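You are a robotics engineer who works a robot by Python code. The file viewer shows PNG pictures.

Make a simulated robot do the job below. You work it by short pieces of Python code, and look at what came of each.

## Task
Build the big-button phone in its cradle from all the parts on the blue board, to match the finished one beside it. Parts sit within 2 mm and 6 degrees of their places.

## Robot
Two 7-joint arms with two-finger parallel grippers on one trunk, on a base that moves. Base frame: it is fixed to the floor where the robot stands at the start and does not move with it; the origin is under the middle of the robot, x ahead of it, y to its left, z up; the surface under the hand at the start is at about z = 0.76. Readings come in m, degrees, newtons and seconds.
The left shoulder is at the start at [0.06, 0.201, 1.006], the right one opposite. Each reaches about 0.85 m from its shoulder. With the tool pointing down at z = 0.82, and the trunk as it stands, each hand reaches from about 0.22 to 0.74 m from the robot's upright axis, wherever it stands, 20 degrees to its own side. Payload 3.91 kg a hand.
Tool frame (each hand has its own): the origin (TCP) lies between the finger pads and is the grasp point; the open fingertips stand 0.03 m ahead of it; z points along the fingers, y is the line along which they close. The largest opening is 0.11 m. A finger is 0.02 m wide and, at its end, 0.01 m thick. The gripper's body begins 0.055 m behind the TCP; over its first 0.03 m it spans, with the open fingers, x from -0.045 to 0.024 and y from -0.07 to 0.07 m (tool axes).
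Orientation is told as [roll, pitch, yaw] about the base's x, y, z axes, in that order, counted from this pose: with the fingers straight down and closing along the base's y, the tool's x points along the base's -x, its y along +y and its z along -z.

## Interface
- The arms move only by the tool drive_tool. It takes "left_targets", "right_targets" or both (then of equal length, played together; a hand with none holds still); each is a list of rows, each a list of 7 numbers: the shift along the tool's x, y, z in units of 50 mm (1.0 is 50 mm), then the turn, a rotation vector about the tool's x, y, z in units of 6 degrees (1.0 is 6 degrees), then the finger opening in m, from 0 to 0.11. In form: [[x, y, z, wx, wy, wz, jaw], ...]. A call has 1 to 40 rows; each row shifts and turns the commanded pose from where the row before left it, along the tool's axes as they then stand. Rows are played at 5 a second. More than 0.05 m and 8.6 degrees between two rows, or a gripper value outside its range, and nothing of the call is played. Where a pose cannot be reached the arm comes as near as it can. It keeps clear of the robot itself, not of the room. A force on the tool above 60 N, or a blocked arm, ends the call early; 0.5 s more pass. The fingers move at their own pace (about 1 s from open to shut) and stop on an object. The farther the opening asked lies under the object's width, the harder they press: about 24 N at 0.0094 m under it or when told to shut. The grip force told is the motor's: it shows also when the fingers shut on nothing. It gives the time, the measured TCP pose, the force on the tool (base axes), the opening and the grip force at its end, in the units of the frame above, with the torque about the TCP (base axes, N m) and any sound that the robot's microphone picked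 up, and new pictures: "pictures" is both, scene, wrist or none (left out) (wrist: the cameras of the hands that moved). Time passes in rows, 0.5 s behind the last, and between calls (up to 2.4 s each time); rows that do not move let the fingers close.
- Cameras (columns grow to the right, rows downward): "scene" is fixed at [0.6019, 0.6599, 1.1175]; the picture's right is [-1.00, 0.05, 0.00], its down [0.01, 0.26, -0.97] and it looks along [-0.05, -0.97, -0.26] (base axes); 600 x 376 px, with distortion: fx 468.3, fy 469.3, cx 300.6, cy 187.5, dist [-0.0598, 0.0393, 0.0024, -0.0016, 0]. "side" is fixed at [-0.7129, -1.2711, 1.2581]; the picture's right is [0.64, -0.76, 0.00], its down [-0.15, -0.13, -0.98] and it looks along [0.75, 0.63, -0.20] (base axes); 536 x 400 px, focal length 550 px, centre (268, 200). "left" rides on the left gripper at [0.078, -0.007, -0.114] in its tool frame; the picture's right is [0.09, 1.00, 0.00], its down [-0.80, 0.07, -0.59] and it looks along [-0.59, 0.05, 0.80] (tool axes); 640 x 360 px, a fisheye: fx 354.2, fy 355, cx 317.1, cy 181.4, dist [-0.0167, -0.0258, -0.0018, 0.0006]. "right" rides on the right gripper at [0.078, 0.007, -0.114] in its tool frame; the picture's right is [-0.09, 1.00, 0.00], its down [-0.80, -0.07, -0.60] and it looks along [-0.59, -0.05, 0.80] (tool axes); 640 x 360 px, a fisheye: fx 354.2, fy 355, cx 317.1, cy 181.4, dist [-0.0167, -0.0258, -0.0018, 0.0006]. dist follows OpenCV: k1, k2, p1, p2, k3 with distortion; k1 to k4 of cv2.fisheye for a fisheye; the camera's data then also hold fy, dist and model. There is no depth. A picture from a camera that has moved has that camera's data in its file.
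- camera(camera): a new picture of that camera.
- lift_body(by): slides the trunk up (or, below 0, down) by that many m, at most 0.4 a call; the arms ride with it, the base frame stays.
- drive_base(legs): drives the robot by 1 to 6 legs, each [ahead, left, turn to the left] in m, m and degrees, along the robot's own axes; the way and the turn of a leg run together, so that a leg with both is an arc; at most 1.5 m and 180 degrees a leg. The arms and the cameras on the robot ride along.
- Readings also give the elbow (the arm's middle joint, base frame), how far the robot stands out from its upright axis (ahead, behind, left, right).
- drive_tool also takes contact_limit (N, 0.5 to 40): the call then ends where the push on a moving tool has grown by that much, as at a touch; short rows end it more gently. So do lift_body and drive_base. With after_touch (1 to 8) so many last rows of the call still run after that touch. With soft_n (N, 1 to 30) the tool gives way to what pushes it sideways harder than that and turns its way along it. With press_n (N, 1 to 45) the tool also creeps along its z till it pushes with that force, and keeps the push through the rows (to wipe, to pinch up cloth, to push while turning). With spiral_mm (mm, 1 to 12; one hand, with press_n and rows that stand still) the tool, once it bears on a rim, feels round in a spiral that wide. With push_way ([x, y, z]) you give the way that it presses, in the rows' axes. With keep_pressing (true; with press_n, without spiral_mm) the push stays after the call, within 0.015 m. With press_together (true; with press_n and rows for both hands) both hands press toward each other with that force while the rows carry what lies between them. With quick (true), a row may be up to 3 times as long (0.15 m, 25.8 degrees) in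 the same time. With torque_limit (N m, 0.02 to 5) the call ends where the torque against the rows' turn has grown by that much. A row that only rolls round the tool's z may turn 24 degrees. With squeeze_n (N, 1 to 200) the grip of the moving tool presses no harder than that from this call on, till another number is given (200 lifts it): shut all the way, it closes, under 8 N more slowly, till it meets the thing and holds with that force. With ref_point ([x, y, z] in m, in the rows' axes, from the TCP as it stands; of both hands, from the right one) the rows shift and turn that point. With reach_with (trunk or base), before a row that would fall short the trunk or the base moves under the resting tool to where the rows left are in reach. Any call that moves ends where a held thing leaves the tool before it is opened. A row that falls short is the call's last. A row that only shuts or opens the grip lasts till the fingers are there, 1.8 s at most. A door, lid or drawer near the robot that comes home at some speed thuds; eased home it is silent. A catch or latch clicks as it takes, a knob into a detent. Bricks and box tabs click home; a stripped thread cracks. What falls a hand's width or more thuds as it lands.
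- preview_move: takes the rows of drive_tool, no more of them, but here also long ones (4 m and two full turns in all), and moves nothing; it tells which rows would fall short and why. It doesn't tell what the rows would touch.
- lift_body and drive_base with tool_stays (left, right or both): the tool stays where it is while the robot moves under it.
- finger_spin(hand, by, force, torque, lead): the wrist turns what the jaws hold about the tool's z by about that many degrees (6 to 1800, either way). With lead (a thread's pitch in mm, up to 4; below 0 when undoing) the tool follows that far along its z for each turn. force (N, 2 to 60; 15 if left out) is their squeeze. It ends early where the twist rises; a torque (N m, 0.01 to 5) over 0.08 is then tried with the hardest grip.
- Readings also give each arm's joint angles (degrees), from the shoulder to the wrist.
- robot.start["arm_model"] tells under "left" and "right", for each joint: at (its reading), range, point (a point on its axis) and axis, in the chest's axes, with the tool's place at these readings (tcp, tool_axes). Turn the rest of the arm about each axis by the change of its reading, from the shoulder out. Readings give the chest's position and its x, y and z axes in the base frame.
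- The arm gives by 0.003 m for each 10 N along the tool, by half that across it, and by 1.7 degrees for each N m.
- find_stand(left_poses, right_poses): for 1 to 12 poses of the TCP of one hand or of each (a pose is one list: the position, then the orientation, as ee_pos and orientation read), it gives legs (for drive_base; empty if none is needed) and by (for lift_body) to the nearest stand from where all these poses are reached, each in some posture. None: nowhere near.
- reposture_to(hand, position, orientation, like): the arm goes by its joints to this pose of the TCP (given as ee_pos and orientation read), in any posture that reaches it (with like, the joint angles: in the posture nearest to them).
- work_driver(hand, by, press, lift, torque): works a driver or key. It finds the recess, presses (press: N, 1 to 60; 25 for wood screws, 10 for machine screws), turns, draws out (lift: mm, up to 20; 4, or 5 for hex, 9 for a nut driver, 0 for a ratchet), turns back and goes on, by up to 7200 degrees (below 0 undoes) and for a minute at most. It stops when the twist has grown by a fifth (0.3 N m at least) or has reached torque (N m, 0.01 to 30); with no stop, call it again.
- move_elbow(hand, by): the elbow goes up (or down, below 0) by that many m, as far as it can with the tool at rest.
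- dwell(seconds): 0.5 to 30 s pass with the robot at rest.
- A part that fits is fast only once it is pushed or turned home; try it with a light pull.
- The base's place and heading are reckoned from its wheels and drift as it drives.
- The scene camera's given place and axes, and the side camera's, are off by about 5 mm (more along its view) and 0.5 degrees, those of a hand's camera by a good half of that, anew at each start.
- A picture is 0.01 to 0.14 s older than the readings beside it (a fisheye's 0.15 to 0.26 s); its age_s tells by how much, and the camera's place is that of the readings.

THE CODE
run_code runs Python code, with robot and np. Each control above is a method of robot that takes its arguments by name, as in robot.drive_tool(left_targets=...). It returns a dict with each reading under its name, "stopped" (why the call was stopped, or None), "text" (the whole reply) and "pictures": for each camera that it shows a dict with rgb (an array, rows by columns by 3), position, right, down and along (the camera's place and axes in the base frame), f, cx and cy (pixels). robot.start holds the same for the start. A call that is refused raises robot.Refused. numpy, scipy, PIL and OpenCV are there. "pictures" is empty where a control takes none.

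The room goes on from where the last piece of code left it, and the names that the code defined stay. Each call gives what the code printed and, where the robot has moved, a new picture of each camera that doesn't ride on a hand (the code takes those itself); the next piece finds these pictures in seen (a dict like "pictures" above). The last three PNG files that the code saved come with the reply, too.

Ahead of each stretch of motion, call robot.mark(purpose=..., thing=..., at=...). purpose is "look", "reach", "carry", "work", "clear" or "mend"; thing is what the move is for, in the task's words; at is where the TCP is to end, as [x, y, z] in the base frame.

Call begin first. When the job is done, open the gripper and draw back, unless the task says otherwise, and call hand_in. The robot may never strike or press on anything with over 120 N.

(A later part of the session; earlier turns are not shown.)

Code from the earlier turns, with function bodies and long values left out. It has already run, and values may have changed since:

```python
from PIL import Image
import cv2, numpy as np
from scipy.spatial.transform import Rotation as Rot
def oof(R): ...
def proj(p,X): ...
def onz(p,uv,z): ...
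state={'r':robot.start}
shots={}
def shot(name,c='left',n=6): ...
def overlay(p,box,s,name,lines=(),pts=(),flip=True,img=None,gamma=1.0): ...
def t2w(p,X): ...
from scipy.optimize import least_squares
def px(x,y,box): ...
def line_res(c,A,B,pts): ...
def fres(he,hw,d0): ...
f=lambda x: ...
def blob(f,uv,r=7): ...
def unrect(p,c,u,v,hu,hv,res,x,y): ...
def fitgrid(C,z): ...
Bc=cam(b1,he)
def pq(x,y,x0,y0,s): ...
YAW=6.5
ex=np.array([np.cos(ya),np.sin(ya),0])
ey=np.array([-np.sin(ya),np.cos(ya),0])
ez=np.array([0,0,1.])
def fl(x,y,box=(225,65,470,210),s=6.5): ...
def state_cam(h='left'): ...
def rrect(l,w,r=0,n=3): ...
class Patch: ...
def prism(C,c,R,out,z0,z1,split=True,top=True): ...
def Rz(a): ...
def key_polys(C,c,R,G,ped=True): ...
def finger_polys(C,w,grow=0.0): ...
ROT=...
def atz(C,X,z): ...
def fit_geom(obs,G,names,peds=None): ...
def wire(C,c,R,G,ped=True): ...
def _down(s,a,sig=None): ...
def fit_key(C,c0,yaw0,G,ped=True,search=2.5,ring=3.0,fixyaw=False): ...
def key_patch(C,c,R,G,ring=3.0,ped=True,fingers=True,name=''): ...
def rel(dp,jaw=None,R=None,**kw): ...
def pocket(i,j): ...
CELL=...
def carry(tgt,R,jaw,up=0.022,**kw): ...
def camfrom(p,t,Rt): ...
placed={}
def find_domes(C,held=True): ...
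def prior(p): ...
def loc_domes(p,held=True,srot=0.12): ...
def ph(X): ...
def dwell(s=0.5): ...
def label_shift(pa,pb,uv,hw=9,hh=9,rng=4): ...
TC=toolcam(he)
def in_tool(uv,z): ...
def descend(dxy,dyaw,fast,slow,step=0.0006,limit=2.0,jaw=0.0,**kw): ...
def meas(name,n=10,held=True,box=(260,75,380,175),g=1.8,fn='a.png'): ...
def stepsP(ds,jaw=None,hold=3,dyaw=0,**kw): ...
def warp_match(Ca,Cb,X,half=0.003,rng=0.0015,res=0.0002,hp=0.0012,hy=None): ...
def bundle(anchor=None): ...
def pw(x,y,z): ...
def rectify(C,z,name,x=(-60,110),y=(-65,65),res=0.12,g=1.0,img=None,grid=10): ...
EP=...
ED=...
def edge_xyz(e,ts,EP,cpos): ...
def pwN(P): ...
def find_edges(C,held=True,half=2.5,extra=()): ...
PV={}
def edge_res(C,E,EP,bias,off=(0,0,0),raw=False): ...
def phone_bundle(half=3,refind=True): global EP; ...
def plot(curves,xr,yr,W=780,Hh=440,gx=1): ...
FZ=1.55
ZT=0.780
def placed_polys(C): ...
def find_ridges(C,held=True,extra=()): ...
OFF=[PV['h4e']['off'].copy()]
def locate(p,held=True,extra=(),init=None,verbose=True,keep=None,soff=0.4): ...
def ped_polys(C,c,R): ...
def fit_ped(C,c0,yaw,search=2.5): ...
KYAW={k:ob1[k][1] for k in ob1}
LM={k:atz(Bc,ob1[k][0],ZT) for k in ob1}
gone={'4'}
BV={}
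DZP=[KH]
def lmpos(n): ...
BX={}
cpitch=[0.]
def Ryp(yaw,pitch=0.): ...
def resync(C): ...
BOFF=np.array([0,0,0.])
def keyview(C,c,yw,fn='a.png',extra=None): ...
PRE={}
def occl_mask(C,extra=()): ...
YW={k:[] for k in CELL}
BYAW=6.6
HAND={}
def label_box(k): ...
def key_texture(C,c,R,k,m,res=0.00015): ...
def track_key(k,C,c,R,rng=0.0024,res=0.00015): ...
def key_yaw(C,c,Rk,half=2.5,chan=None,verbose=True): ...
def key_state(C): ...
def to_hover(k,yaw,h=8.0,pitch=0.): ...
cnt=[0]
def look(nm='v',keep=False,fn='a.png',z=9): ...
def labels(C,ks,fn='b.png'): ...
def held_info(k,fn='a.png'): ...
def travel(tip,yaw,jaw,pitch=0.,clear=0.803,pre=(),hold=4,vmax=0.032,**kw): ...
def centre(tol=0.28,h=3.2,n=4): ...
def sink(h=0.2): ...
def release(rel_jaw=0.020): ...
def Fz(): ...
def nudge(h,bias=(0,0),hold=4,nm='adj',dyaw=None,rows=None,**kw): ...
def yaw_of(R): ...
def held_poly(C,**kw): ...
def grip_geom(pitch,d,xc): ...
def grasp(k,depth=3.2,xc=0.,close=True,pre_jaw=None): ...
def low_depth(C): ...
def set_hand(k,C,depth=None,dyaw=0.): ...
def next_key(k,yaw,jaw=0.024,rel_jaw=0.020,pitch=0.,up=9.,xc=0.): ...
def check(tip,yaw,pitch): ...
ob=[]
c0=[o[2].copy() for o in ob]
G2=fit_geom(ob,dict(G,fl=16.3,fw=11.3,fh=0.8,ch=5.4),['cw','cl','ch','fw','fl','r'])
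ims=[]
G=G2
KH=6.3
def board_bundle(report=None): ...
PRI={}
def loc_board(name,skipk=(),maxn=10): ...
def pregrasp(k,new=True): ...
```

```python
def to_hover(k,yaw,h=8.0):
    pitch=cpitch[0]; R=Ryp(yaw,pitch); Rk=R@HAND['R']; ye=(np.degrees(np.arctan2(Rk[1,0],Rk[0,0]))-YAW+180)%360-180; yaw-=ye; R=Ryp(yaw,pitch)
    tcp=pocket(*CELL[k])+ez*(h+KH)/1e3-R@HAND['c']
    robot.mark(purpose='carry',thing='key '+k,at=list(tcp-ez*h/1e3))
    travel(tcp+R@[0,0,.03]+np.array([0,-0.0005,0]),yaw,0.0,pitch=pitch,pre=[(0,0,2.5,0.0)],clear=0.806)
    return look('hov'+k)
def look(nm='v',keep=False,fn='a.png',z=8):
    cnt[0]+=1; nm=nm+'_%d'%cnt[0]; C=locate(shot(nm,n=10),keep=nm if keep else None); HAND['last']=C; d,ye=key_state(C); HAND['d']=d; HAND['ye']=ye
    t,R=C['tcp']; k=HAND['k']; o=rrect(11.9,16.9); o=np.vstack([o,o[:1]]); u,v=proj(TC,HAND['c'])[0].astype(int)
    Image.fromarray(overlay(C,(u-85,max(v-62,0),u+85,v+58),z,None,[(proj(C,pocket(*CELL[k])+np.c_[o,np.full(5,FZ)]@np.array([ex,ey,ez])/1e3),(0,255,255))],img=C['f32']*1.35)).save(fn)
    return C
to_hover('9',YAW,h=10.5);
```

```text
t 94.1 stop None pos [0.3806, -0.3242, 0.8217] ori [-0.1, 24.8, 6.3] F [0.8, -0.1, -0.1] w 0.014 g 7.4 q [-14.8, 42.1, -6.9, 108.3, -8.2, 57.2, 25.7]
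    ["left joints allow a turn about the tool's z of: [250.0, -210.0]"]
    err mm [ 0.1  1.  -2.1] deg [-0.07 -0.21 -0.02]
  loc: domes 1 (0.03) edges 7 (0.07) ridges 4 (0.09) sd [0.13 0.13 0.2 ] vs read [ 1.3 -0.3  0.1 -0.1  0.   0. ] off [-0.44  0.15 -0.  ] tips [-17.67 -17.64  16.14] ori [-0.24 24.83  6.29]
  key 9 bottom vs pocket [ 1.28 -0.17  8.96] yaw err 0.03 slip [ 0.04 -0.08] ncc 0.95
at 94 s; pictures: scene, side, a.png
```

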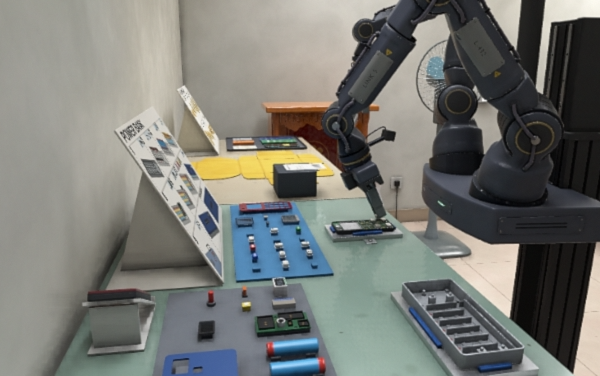

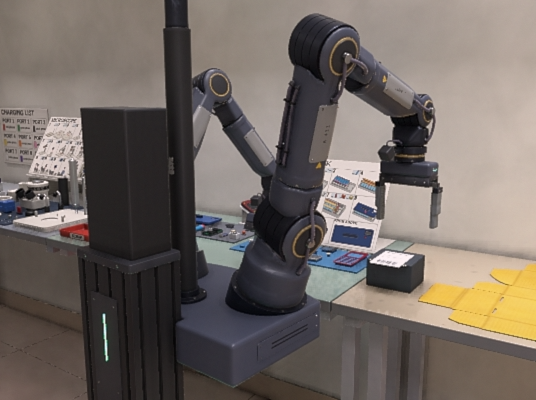

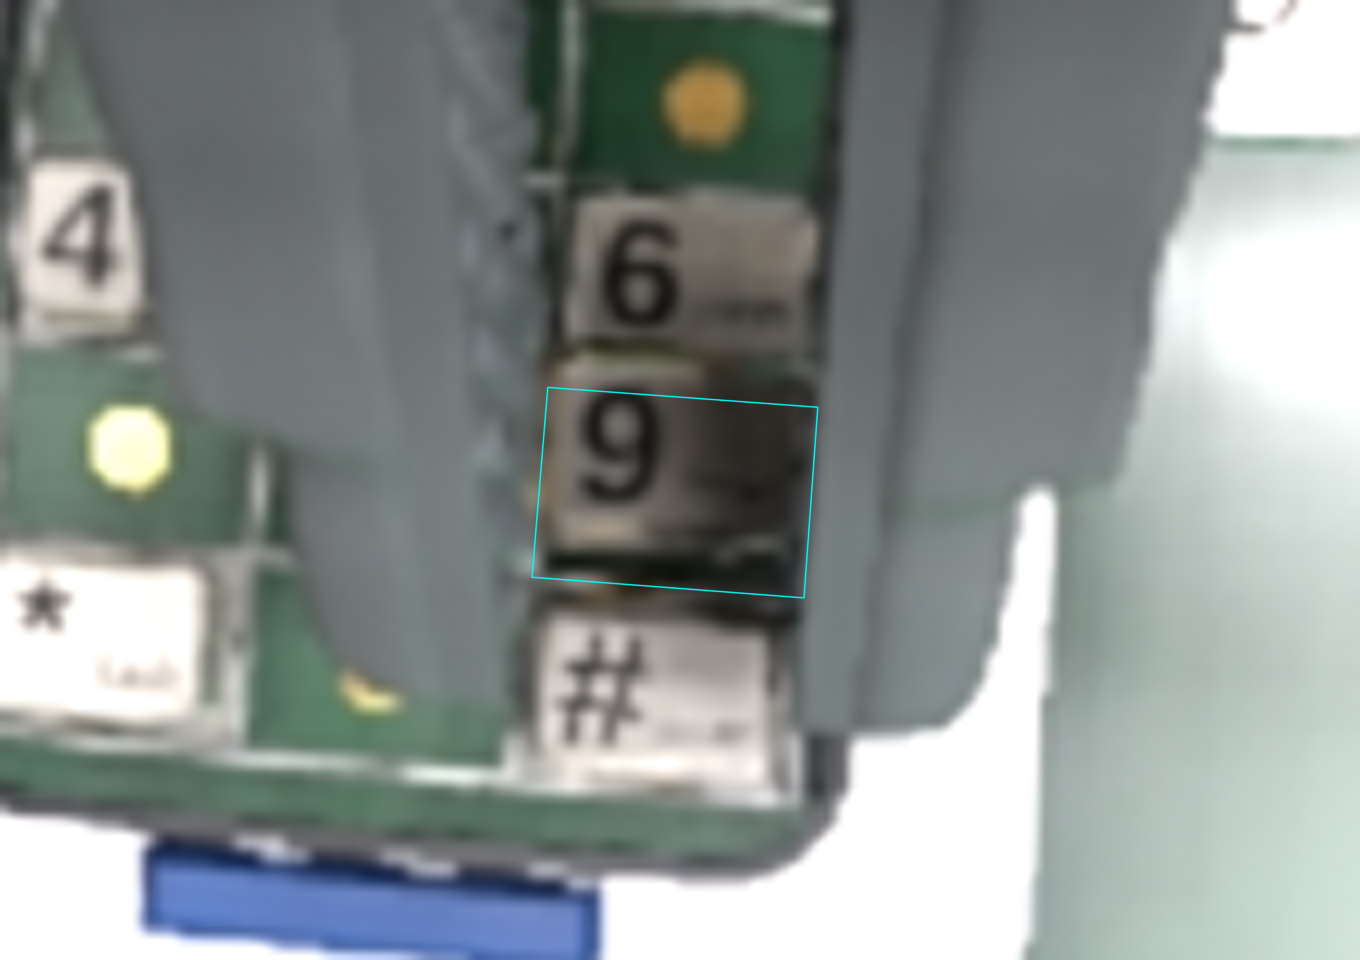

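```python
EP.update(tSL=30.2,tSR=-30.2,tSN=-36.8,tSF=93.,tSz=1.0,tSb=-7.)
ED+=[('tSL',1,(-27,-8),'tSz',1,-1,'tSb'),('tSR',1,(-27,-8),'tSz',-1,-1,'tSb'),('tSL',1,(64,82),'tSz',1,-1,'tSb'),('tSR',1,(64,82),'tSz',-1,-1,'tSb'),('tSN',0,(17,22),'tSz',-1,-1,'tSb'),('tSN',0,(-22,-17),'tSz',-1,-1,'tSb')]
svH=dict(HAND); svp=dict(placed); so=OFF[0].copy(); HAND['k']=None
for n,pl in [('adj_4',['4']),('hov6_1',['4']),('adj_8',['4','6'])]:
    placed.clear(); placed.update({k:1 for k in pl}); skip={'tSL','tSR','tSN'}; locate(shots[n],keep=n,verbose=False); skip=set()
placed.clear(); placed.update(svp)
phone_bundle(4); phone_bundle(); phone_bundle(); print({k:round(float(v),2) for k,v in EP.items() if k[0]=='t'})
for nm,v in PV.items():
    print(nm,ph(v['C']['position']).round(0),'off',v['off'].round(2),[(e[0][0],round(float(r.mean()),2)) for e,r in zip(v['E'],edge_res(v['C'],v['E'],EP,v['bias'],v['off'],True)) if e[0][0][:2]=='tS'])
HAND.update(svH); OFF[0]=so; look('hov9');
```

```text
{'tL': 23.26, 'tR': -23.22, 'tN': 36.06, 'tF': 76.86, 'tz': 1.85, 'tSL': 29.98, 'tSR': -29.88, 'tSN': -36.59, 'tSF': 93.0, 'tSz': 2.21, 'tSb': -6.18}
cradle1 [-58.  -1. 189.] off [0. 0. 0.] [('tSL', -0.02), ('tSR', -0.0), ('tSL', -0.19), ('tSR', 0.01)]
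h4a [-74.  10. 157.] off [-0. -0.  0.] [('tSL', -0.01), ('tSR', -0.03), ('tSN', 0.03), ('tSN', -0.04)]
h4a3 [-74.  10. 154.] off [-0. -0.  0.] [('tSL', 0.01), ('tSR', 0.05), ('tSN', 0.05), ('tSN', -0.07)]
h4b [-75.   9. 147.] off [0.02 0.11 0.01] [('tSL', 0.06), ('tSR', 0.08), ('tSN', 0.27), ('tSN', -0.11)]
h4c [-73.  10. 147.] off [ 0.01  0.06 -0.03] [('tSL', -0.06), ('tSR', -0.01), ('tSN', 0.32), ('tSN', -0.1)]
h4d [-73.  10. 145.] off [-0.24 -0.18  0.07] [('tSL', 0.04), ('tSR', -0.13), ('tSN', 0.3), ('tSN', -0.13)]
h4e [-73.  12. 170.] off [-0.48  0.51  0.04] [('tSL', 0.25), ('tSR', -0.17), ('tSL', -0.1), ('tSN', 0.25), ('tSN', -0.18)]
adj_4 [-75. -23. 151.] off [-0.42  0.58  0.09] [('tSL', 0.0), ('tSR', 0.0), ('tSN', 0.28), ('tSN', -0.08)]
hov6_1 [-77. -21. 150.] off [-0.4   0.6   0.11] [('tSL', -0.01), ('tSR', -0.04), ('tSN', -0.02), ('tSN', -0.26)]
adj_8 [-100.   11.  148.] off [-0.23  0.49 -0.  ] [('tSR', -0.27), ('tSN', 0.12), ('tSN', -0.09)]
  loc: domes 1 (0.05) edges 10 (0.07) ridges 4 (0.09) sd [0.13 0.13 0.18] vs read [ 1.3 -0.3  0.1 -0.1  0.   0. ] off [-0.49  0.16 -0.  ] tips [-17.68 -17.64  16.13] ori [-0.24 24.83  6.28]
  key 9 bottom vs pocket [ 1.26 -0.16  8.95] yaw err 0.02 slip [ 0.04 -0.08] ncc 0.94
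at 94 s; pictures: a.png
```

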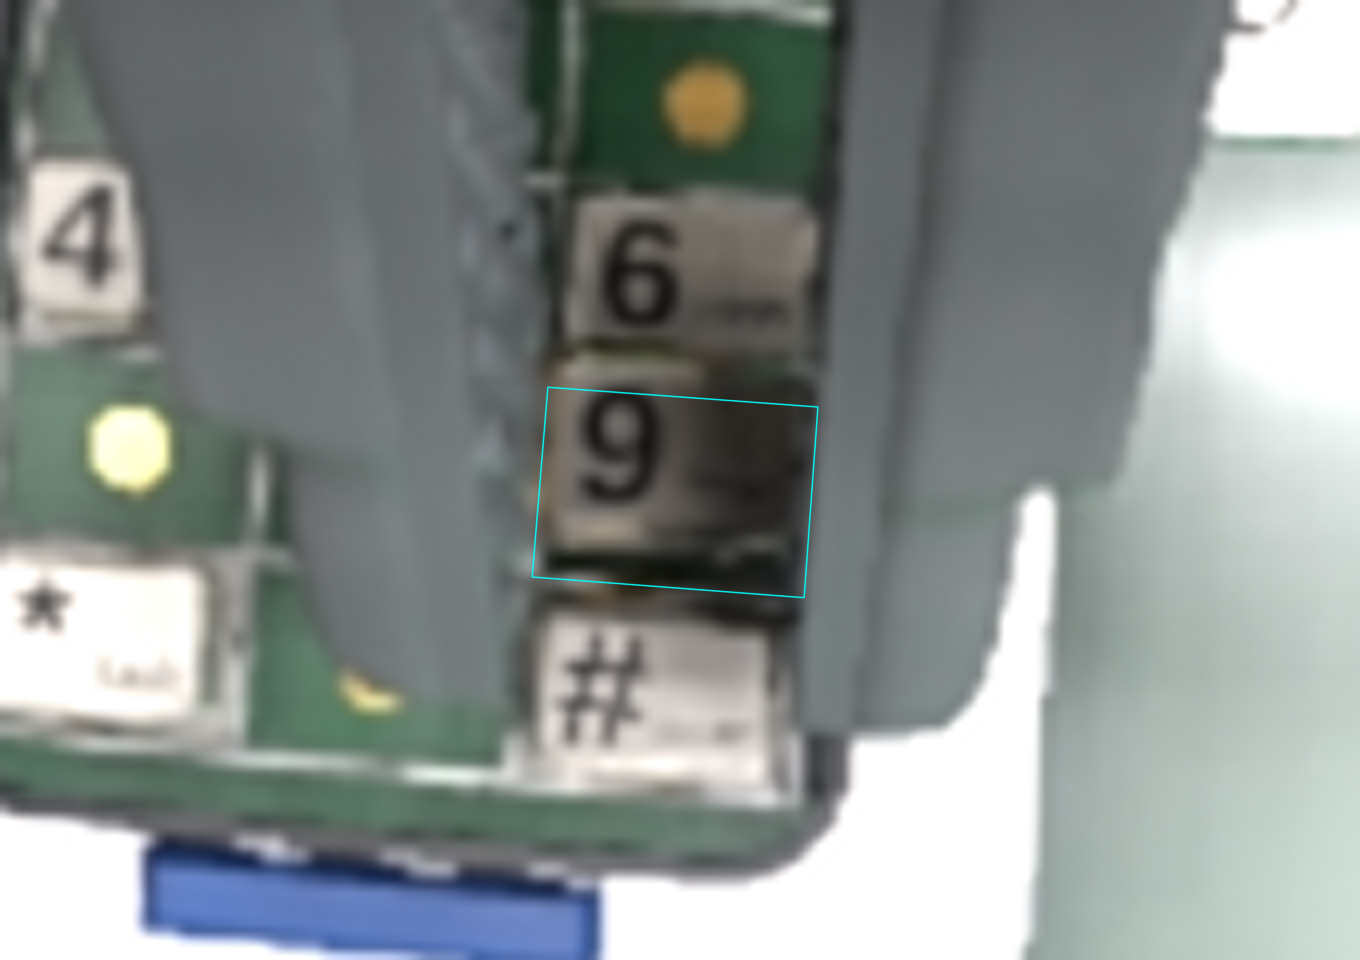

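```python
def seat(n=5):
    d=HAND['d']
    if d[2]>4.5:
        dz=2.9-d[2]; nudge(2.9,rows=[(-d[0],-d[1],dz*0.4),(0,0,dz*0.6)])
    for i in range(n):
        d=HAND['d']; F=Fz(); e=np.abs(d[:2]).max()
        if np.linalg.norm(F)>9 or HAND.get('slip',0)>0.6: print('CHECK'); return False
        if d[2]<0.75 and e<0.8: print('IN'); return True
        if F[2]>1.2:
            if d[2]<1.05 and e<0.5: print('IN (bears)'); return True
            u=-d[:2]/max(np.linalg.norm(d[:2]),1e-6); nudge(d[2]+(F[2]-3.3)*0.3,bias=tuple(u*0.15))
        elif e>1.1: nudge(max(2.2,min(d[2],2.6)))
        else: nudge(0.2 if d[2]>1.3 else -0.1)
    d=HAND['d']; ok=d[2]<0.75 and np.abs(d[:2]).max()<0.8; print('IN' if ok else 'NOT YET'); return ok
def key_state(C):
    k=HAND['k']; t,R=C['tcp']; Rk=R@HAND['R']; c=t+R@HAND['c']; c2,sc=track_key(k,C,c,Rk,rng=0.0015)
    mv_=(c2-c)@np.array([ex,ey,ez]).T*1e3; HAND['slip']=np.abs(mv_).max() if sc>0.75 else 0
    if sc>0.75: c=c2
    b=c-Rk[:,2]*KH/1e3; d=ph(b)-ph(pocket(*CELL[k])); ye=(np.degrees(np.arctan2(Rk[1,0],Rk[0,0]))-YAW+180)%360-180
    print('  key',k,'bottom vs pocket',d.round(2),'yaw err %.2f'%ye,'slip',mv_[:2].round(2),'ncc %.2f'%sc); return d,ye
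seat()
```

```text
t 95.4 F [ 0.29  0.13 -0.18] w 0.014  []
  loc: domes 1 (0.01) edges 10 (0.07) ridges 4 (0.12) sd [0.11 0.1  0.16] vs read [-0.5 -0.   0.1 -0.1  0.  -0. ] off [-0.44  0.11 -0.01] tips [-20.26 -17.88  10.48] ori [-0.23 24.79  6.25]
  key 9 bottom vs pocket [-1.33 -0.4   3.31] yaw err -0.01 slip [ 0.03 -0.07] ncc 0.96
  asked [-1.26  0.16 -6.05] err [-1.33 -0.4   0.41]
t 96.5 F [-0.12 -0.04 -0.14] w 0.014  []
  loc: domes 1 (0.12) edges 10 (0.07) ridges 4 (0.16) sd [0.12 0.1  0.16] vs read [-0.6 -0.3  1.2 -0.   0.1 -0.1] off [-0.48  0.11 -0.01] tips [-18.73 -17.36   9.7 ] ori [-0.1  24.87  6.31]
  key 9 bottom vs pocket [0.2  0.13 2.52] yaw err -0.01 slip [ 0.04 -0.08] ncc 0.95
  asked [ 1.33  0.4  -0.71] err [ 0.2   0.13 -0.08]
t 97.6 F [-0.14  0.63  0.49] w 0.014  []
  loc: domes 1 (0.04) edges 10 (0.05) ridges 4 (0.12) sd [0.11 0.1  0.16] vs read [-0.6 -1.2  1.2 -0.1  0.  -0. ] off [-0.47  0.2   0.  ] tips [-19.21 -17.69   7.93] ori [-0.13 24.9   6.3 ]
  key 9 bottom vs pocket [-0.29 -0.18  0.74] yaw err -0.00 slip [ 0.04 -0.06] ncc 0.96
  asked [-0.2  -0.13 -2.32] err [-0.29 -0.18  0.54]
IN
at 98 s; pictures: scene, side, a.png
```

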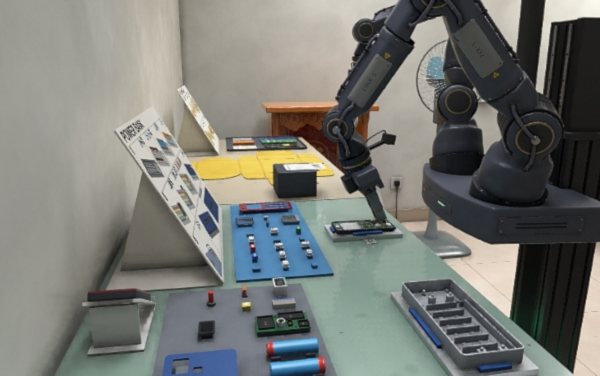

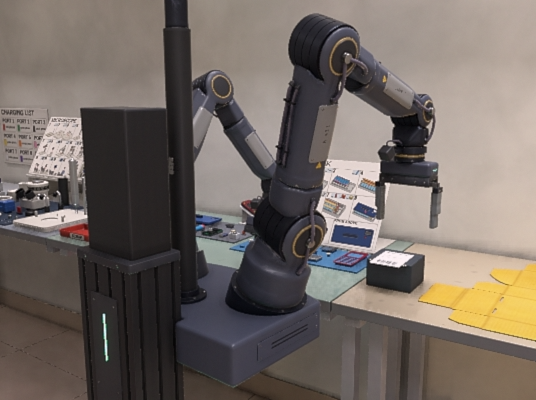

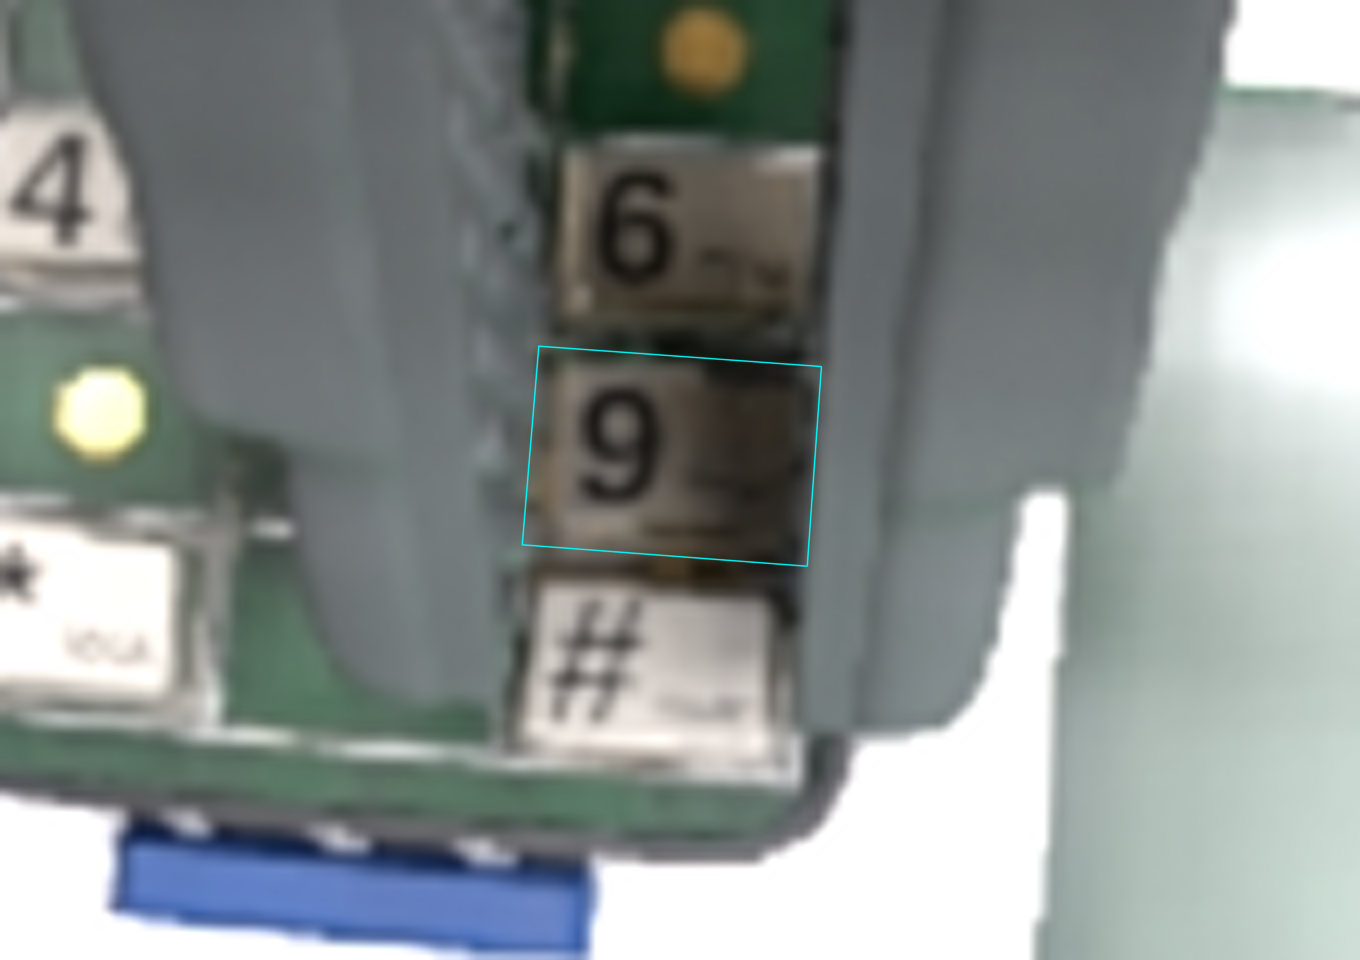

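```python
nudge(-0.2);
```

```text
t 98.7 F [-2.15 -0.37  3.11] w 0.014  []
  loc: domes 1 (0.09) edges 10 (0.04) ridges 4 (0.10) sd [0.11 0.09 0.15] vs read [-0.3 -1.  -0.3  0.   0.1 -0.2] off [-0.56  0.41 -0.1 ] tips [-18.71 -17.16   6.65] ori [-0.19 25.07  6.15]
  key 9 bottom vs pocket [ 0.2   0.34 -0.56] yaw err -0.13 slip [ 0.04 -0.05] ncc 0.96
  asked [ 0.29  0.18 -0.94] err [ 0.2   0.34 -0.36]
at 99 s; pictures: scene, side, a.png
```

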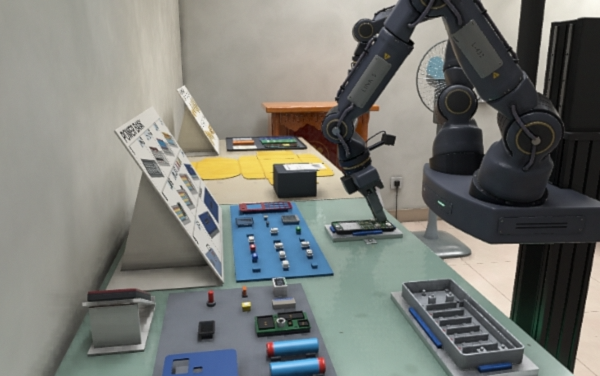

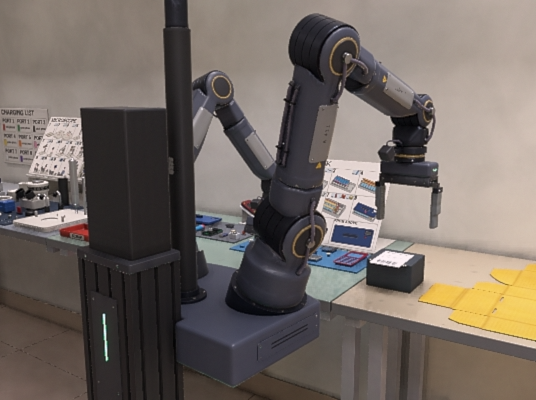

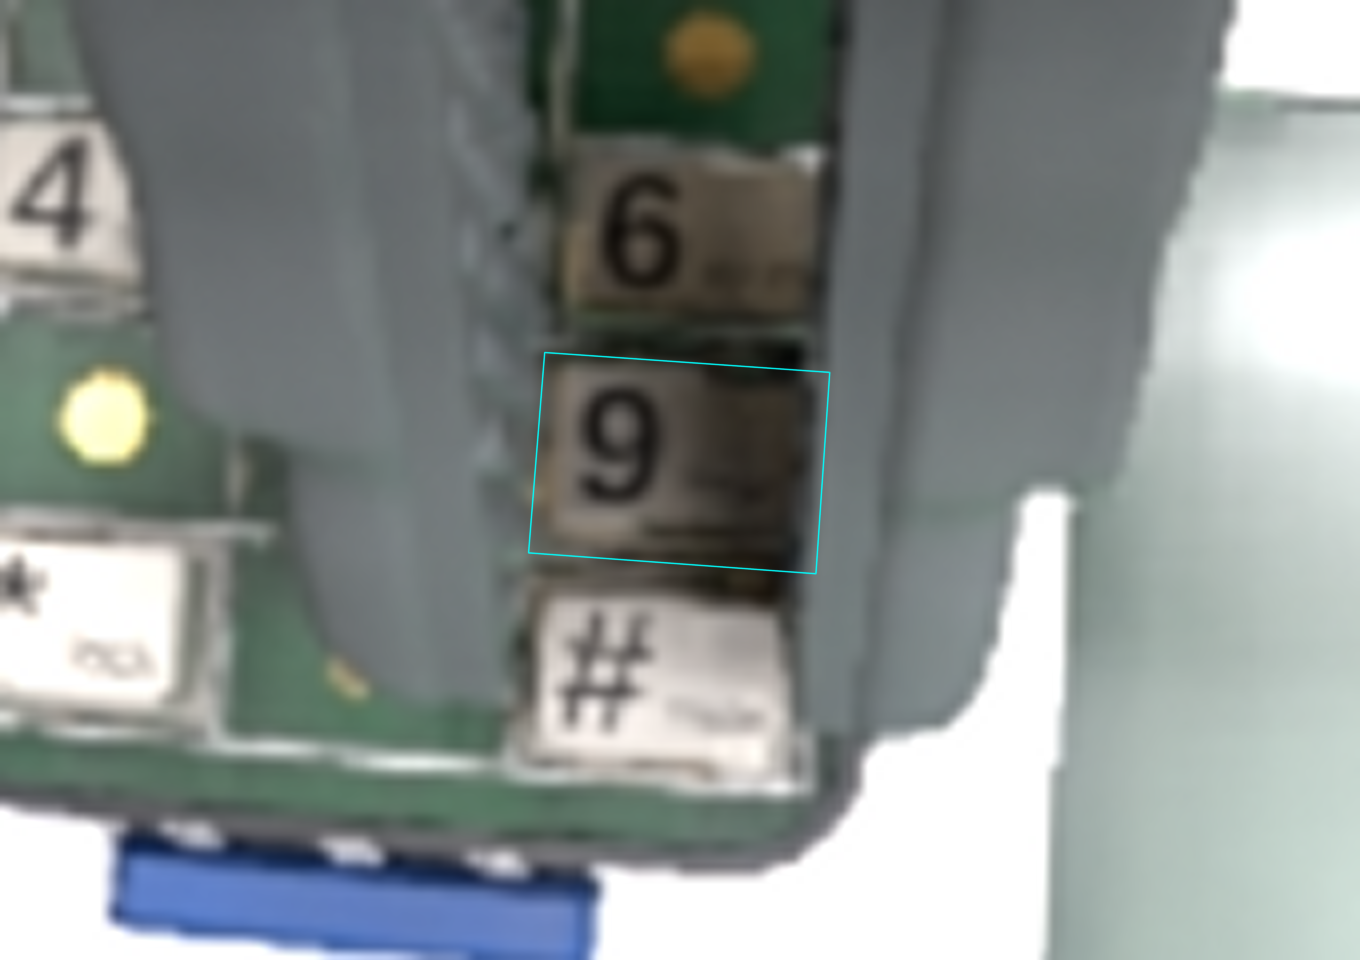

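```python
def pick_place(k,yaw_pick,yaw_place,pitch=0.,xc=0.,depth=3.0,jaw=0.024,wr=(0.0128,0.0149),h=10.5,rel_jaw=0.020,drange=(1.4,4.6)):
    C=next_key(k,yaw_pick,jaw=jaw,pitch=pitch,xc=xc,rel_jaw=rel_jaw)
    import shutil; shutil.copy('a.png','pre.png')
    xoff,dc=grip_geom(pitch,-9,xc); e=PRE[k][1]-t2w(C,[0,0,.03])[0]+Rz(yaw_pick)@[xoff/1e3,0,0]-ez*dc/1e3
    if np.abs(e).max()>0.005 or C['fits'][k][2]>16: print('STOP before grasp',e); return False
    grasp(k,depth=depth,xc=xc); held_info(k,fn='b.png')
    if not(drange[0]<HAND['depth']<drange[1] and wr[0]<state['r']['left_width']<wr[1]): print('STOP after grasp'); return False
    to_hover(k,yaw_place,h=h)
    if HAND['slip']>0.5 or np.abs(HAND['d'][:2]).max()>5: print('STOP at hover'); return False
    return seat()
def seat(n=5):
    d=HAND['d']
    if d[2]>4.5:
        dz=2.7-d[2]; nudge(2.7,rows=[(-d[0],-d[1],dz*0.4),(0,0,dz*0.6)])
    for i in range(n+1):
        d=HAND['d']; F=Fz(); e=np.abs(d[:2]).max()
        if np.linalg.norm(F)>9 or HAND.get('slip',0)>0.6: print('CHECK'); return False
        if e<0.8 and (d[2]<0.45 or d[2]<0.7 and F[2]<0.35): print('IN'); return True
        if i==n: break
        if F[2]>1.2:
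            if d[2]<0.8 and e<0.5: print('CHECK (bears)'); return False
            u=-d[:2]/max(np.linalg.norm(d[:2]),1e-6); nudge(d[2]+(F[2]-3.3)*0.3,bias=tuple(u*0.15))
        elif e>1.1: nudge(max(2.2,min(d[2],2.6)))
        else: nudge(0.0 if d[2]>1.3 else -0.2)
    print('NOT YET'); return False
pick_place('3',BYAW+90,YAW,xc=4.5)
```

```text
t 103.8 stop None pos [0.5444, -0.2023, 0.8177] ori [-0.1, 0.2, 96.4] F [-0.1, -0.5, -0.2] w 0.0243 g 0.0 q [-17.5, 47.5, -33.7, 91.1, 6.4, 44.4, 85.9]
    ["left joints allow a turn about the tool's z of: [300.0, -120.0]"]
    err mm [ 0.2  1.1 -0.6] deg [-0.19 -0.12 -0.2 ]
  board: ['3', '2', '5', 'END', 'MENU'] worst px 0.3 vs read [ 0.4 -1.6  0.4  0.  -0.   0.1] mean [ 0.1 -0.9  1. ] sd [0.31 0.32 0.27] dzp 6.79
  key 3 rel tips (phone axes) [-0.97 -4.89 -8.19] yaws [96.5 96.5 97.4 97.7 97.2 96.8] tool [-0.07  0.23 96.41] fit 8.0
t 105.9 stop None pos [0.5454, -0.2031, 0.8066] ori [0.2, 0.1, 96.6] F [-0.1, -0.8, 1.4] w 0.0139 g 7.3 q [-16.8, 48.8, -33.4, 90.9, 6.8, 43.4, 85.9]
    ["left joints allow a turn about the tool's z of: [300.0, -120.0]"]
    err mm [ 1.3  0.9 -0.4] deg [-0.12  0.19 -0.19]
  board: ['2', '5', '8', 'END', 'MENU'] worst px 0.3 vs read [-1.  -0.6  1.4  0.  -0.   0.1] mean [-0.  -0.9  1. ] sd [0.31 0.33 0.26] dzp 6.79
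  in hand: top centre [ 4.87  0.25 28.15] depth 1.87 corners along [-4.9 14.7] ncc 0.97 moved [-0.05  1.01  0.  ] yaw 96.65
t 109.9 stop None pos [0.4048, -0.3237, 0.8217] ori [-0.1, 0.0, 6.3] F [-0.3, -0.8, 0.0] w 0.0138 g 6.4 q [-27.1, 35.7, -16.0, 120.6, -19.6, 31.1, 37.7]
    ["left joints allow a turn about the tool's z of: [250.0, -210.0]"]
    err mm [ 0.9 -1.  -2.1] deg [-0.1  -0.01 -0.25]
  loc: domes 6 (0.10) edges 17 (0.08) ridges 8 (0.07) sd [0.08 0.06 0.1 ] vs read [ 0.1 -0.1 -0.3 -0.   0.1 -0.1] off [-0.54  0.56  0.02] tips [ 17.52 -20.19  13.16] ori [-0.18  0.18  6.24]
  key 3 bottom vs pocket [ 0.23 -2.48  8.72] yaw err -0.31 slip [ 0.09 -0.02] ncc 0.95
t 111.2 F [ 0.31 -0.04 -0.08] w 0.0138  []
  loc: domes 5 (0.18) edges 15 (0.09) ridges 8 (0.11) sd [0.08 0.07 0.1 ] vs read [ 0.6 -0.  -0.4 -0.1  0.  -0.1] off [-0.5   0.51  0.06] tips [ 17.55 -16.38   8.1 ] ori [-0.24  0.07  6.26]
  key 3 bottom vs pocket [0.26 1.32 3.66] yaw err -0.29 slip [ 0.07 -0.03] ncc 0.96
  asked [-0.23  2.48 -6.02] err [0.26 1.32 0.96]
t 112.3 F [ 0.19  0.12 -0.06] w 0.0138  []
  loc: domes 5 (0.09) edges 17 (0.07) ridges 8 (0.15) sd [0.08 0.06 0.09] vs read [ 0.  -0.3  1.1 -0.   0.1 -0.1] off [-0.52  0.55 -0.04] tips [ 16.77 -18.11   7.21] ori [-0.19  0.13  6.2 ]
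  key 3 bottom vs pocket [-0.52 -0.4   2.77] yaw err -0.34 slip [ 0.07 -0.03] ncc 0.96
  asked [-0.26 -1.32 -1.06] err [-0.52 -0.4   0.17]
t 113.4 F [-0.65 -0.21  0.41] w 0.0138  []
  loc: domes 5 (0.11) edges 16 (0.10) ridges 8 (0.15) sd [0.07 0.06 0.09] vs read [ 0.1 -0.7  0.9 -0.1 -0.  -0. ] off [-0.5   0.55  0.07] tips [ 17.64 -17.54   4.63] ori [-0.2   0.06  6.3 ]
  key 3 bottom vs pocket [0.36 0.16 0.18] yaw err -0.24 slip [ 0.08 -0.03] ncc 0.96
  asked [ 0.52  0.4  -2.77] err [0.36 0.16 0.18]
IN
at 113 s; pictures: scene, side, pre.png, b.png, a.png
```

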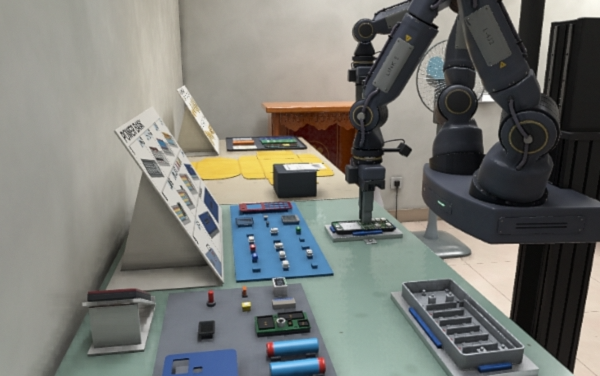

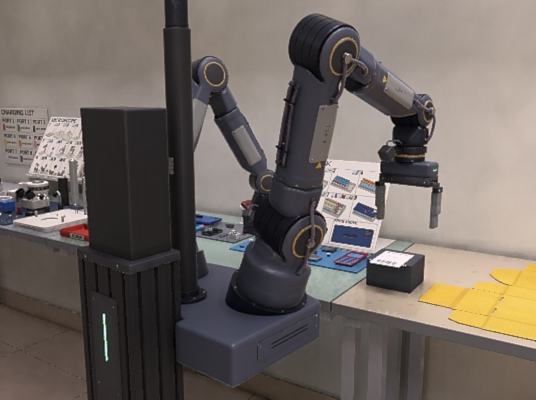

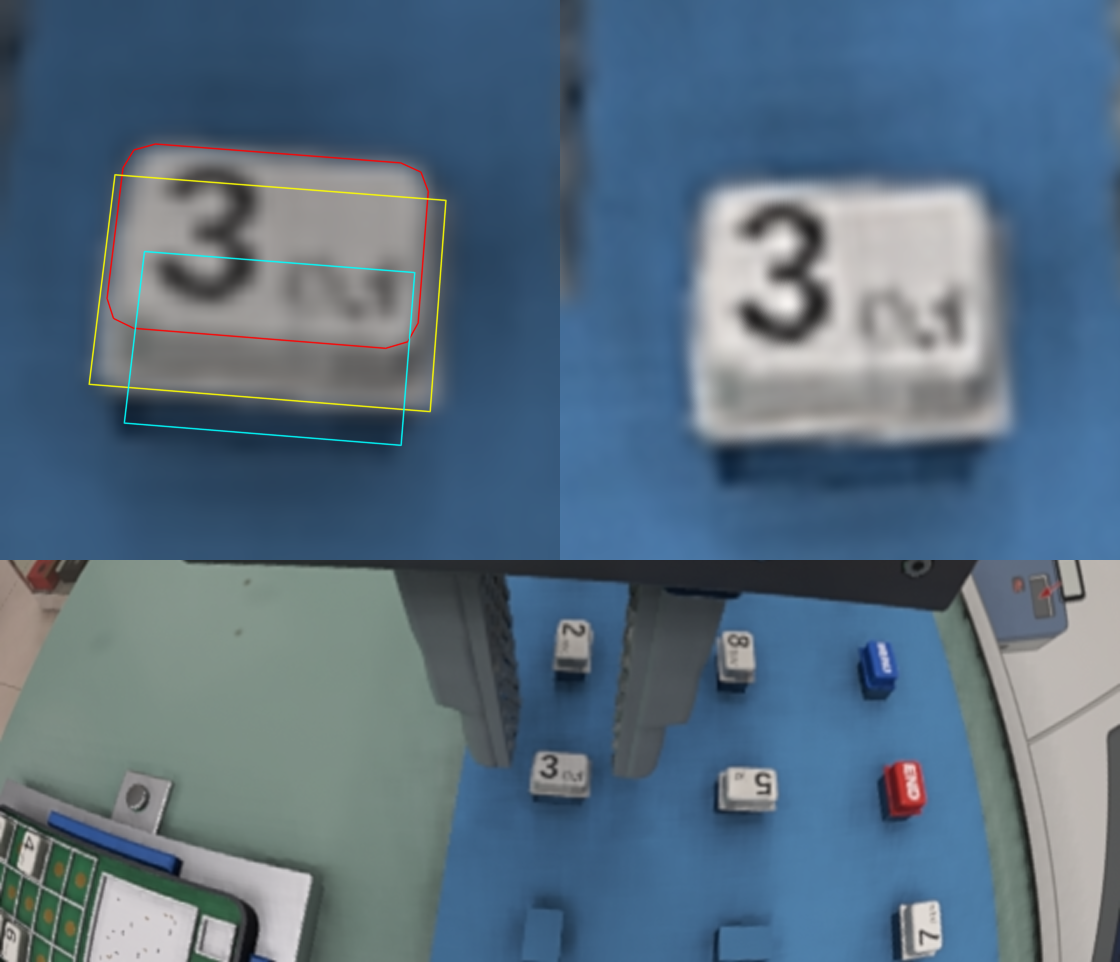

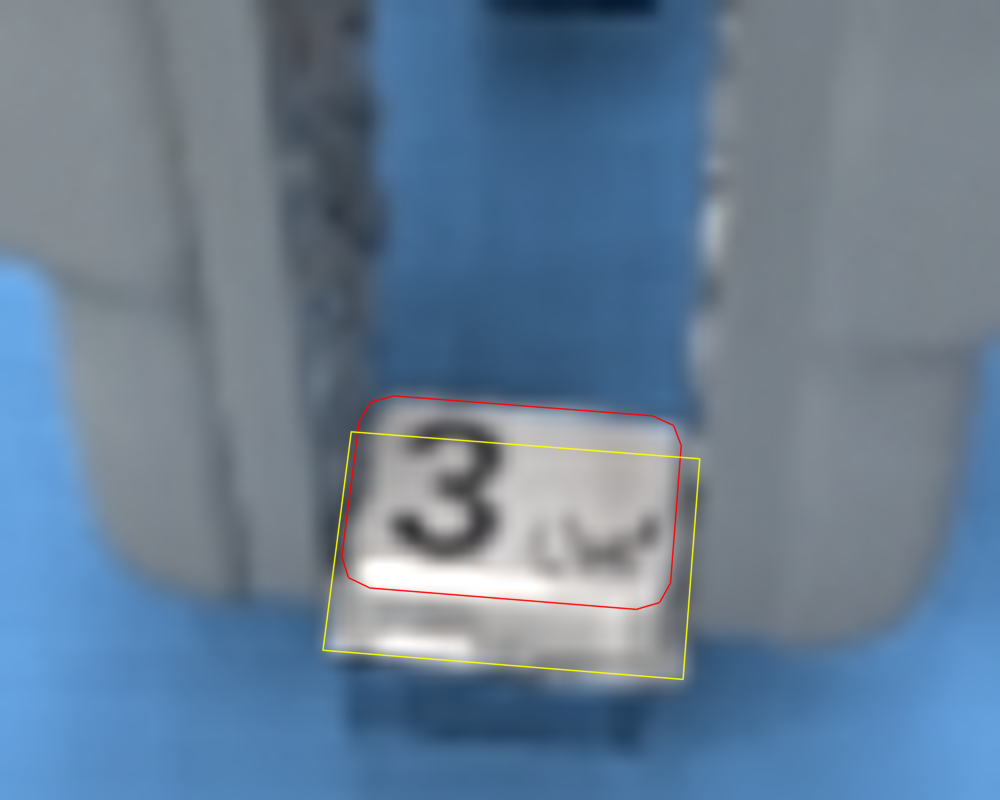

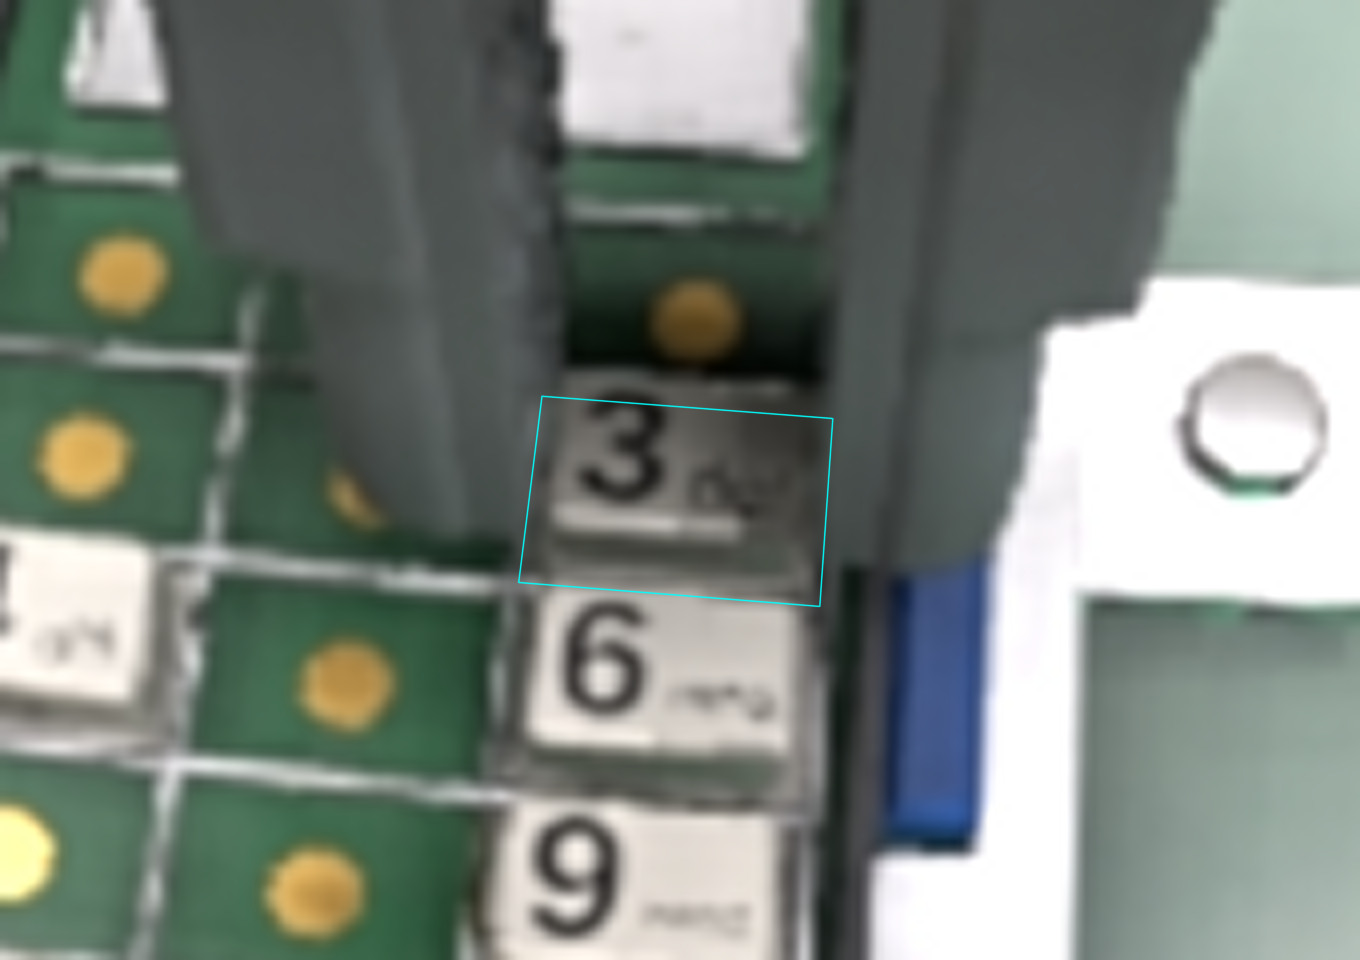

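```python
pick_place('END',BYAW,YAW,xc=4.5)
```

```text
t 118.3 stop None pos [0.6512, -0.1965, 0.8173] ori [-0.2, -0.1, 6.3] F [-0.5, 0.5, -0.1] w 0.0243 g 0.0 q [-0.3, 57.7, -10.0, 60.7, -12.8, 60.8, 7.8]
    ["left joints allow a turn about the tool's z of: [200.0, -190.0]"]
    err mm [-0.7 -0.2 -1. ] deg [-0.19 -0.12 -0.3 ]
  board: ['END', '7', 'MENU', 'p9', 'p#', '1'] worst px 0.4 vs read [ 0.3 -0.6  0.9 -0.   0.  -0. ] mean [ 0.  -0.9  1. ] sd [0.34 0.33 0.24] dzp 6.81
  key END rel tips (phone axes) [-3.67  0.62 -8.67] yaws [6.8 6.7 6.2] tool [-0.28 -0.05  6.24] fit 5.4
t 120.5 stop None pos [0.6522, -0.1957, 0.8049] ori [-0.3, 0.0, 6.8] F [0.2, -0.3, -0.2] w 0.0138 g 7.2 q [0.1, 59.0, -10.2, 60.4, -12.8, 59.6, 8.2]
    ["left joints allow a turn about the tool's z of: [200.0, -190.0]"]
    err mm [ 0.4  1.1 -2.1] deg [-0.3  -0.04 -0.16]
  board: ['7', 'MENU', 'p9', 'p#', '1'] worst px 0.2 vs read [-0.5 -1.   0.1  0.   0.  -0. ] mean [-0.  -0.9  0.9] sd [0.33 0.32 0.21] dzp 6.82
  in hand: top centre [ 4.76 -0.29 26.02] depth 3.98 corners along [-5.  14.6] ncc 0.86 moved [ 0.07 -0.59  0.  ] yaw 6.79
t 124.1 stop None pos [0.4166, -0.3184, 0.821] ori [-0.2, 0.0, 6.3] F [-0.6, -0.4, 1.0] w 0.0138 g 7.1 q [-24.7, 36.3, -15.2, 118.6, -20.3, 31.8, 36.5]
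    ["left joints allow a turn about the tool's z of: [250.0, -210.0]"]
    err mm [ 0.4  2.3 -0.7] deg [-0.2  -0.02 -0.39]
  loc: domes 6 (0.14) edges 14 (0.10) ridges 7 (0.09) sd [0.08 0.07 0.1 ] vs read [ 0.5  0.5 -0.4  0.1  0.  -0.1] off [-0.53  0.55  0.05] tips [ 30.7  -14.84  11.32] ori [-0.13  0.02  6.26]
  key END bottom vs pocket [0.88 2.47 9.  ] yaw err -0.43 slip [-0.05  0.05] ncc 0.85
t 125.4 F [-0.03  0.42  0.07] w 0.0138  []
  loc: domes 6 (0.13) edges 16 (0.13) ridges 7 (0.10) sd [0.06 0.06 0.1 ] vs read [-0.2 -0.7  1.1 -0.   0.  -0.1] off [-0.57  0.5  -0.06] tips [ 29.72 -18.46   5.07] ori [-0.2  -0.03  6.15]
  key END bottom vs pocket [-0.05 -1.16  2.75] yaw err -0.54 slip [-0.01  0.04] ncc 0.86
  asked [-0.88 -2.47 -6.3 ] err [-0.05 -1.16  0.05]
t 126.5 F [ 0.16  0.2  -0.17] w 0.0138  []
  loc: domes 6 (0.10) edges 15 (0.08) ridges 7 (0.11) sd [0.06 0.06 0.09] vs read [ 0.6 -1.2  0.9 -0.   0.1 -0.1] off [-0.55  0.52  0.02] tips [ 29.59 -17.     5.06] ori [-0.21 -0.02  6.23]
  key END bottom vs pocket [-0.19  0.3   2.73] yaw err -0.46 slip [-0.01  0.05] ncc 0.85
  asked [ 0.05  1.16 -0.15] err [-0.19  0.3   0.13]
t 127.6 F [ 0.3  -0.04  0.  ] w 0.0138  []
  loc: domes 6 (0.09) edges 16 (0.21) ridges 7 (0.08) sd [0.06 0.06 0.09] vs read [ 0.3 -0.1  0.9  0.   0.  -0.2] off [-0.54  0.53 -0.04] tips [ 29.28 -17.42   3.25] ori [-0.15 -0.03  6.17]
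  key END bottom vs pocket [-0.49 -0.11  0.93] yaw err -0.52 slip [-0.    0.05] ncc 0.85
  asked [ 0.19 -0.3  -2.73] err [-0.49 -0.11  0.93]
t 128.7 F [-0.74  1.    1.56] w 0.0138  []
  loc: domes 6 (0.12) edges 17 (0.20) ridges 7 (0.10) sd [0.06 0.06 0.09] vs read [ 0.6  0.2  0.6 -0.1 -0.  -0.2] off [-0.4   0.49 -0.01] tips [ 29.62 -17.77   2.58] ori [-0.15  0.05  6.16]
  key END bottom vs pocket [-0.14 -0.44  0.26] yaw err -0.53 slip [-0.    0.07] ncc 0.85
  asked [ 0.49  0.11 -1.13] err [-0.14 -0.44  0.46]
IN
at 129 s; pictures: scene, side, pre.png, b.png, a.png
```

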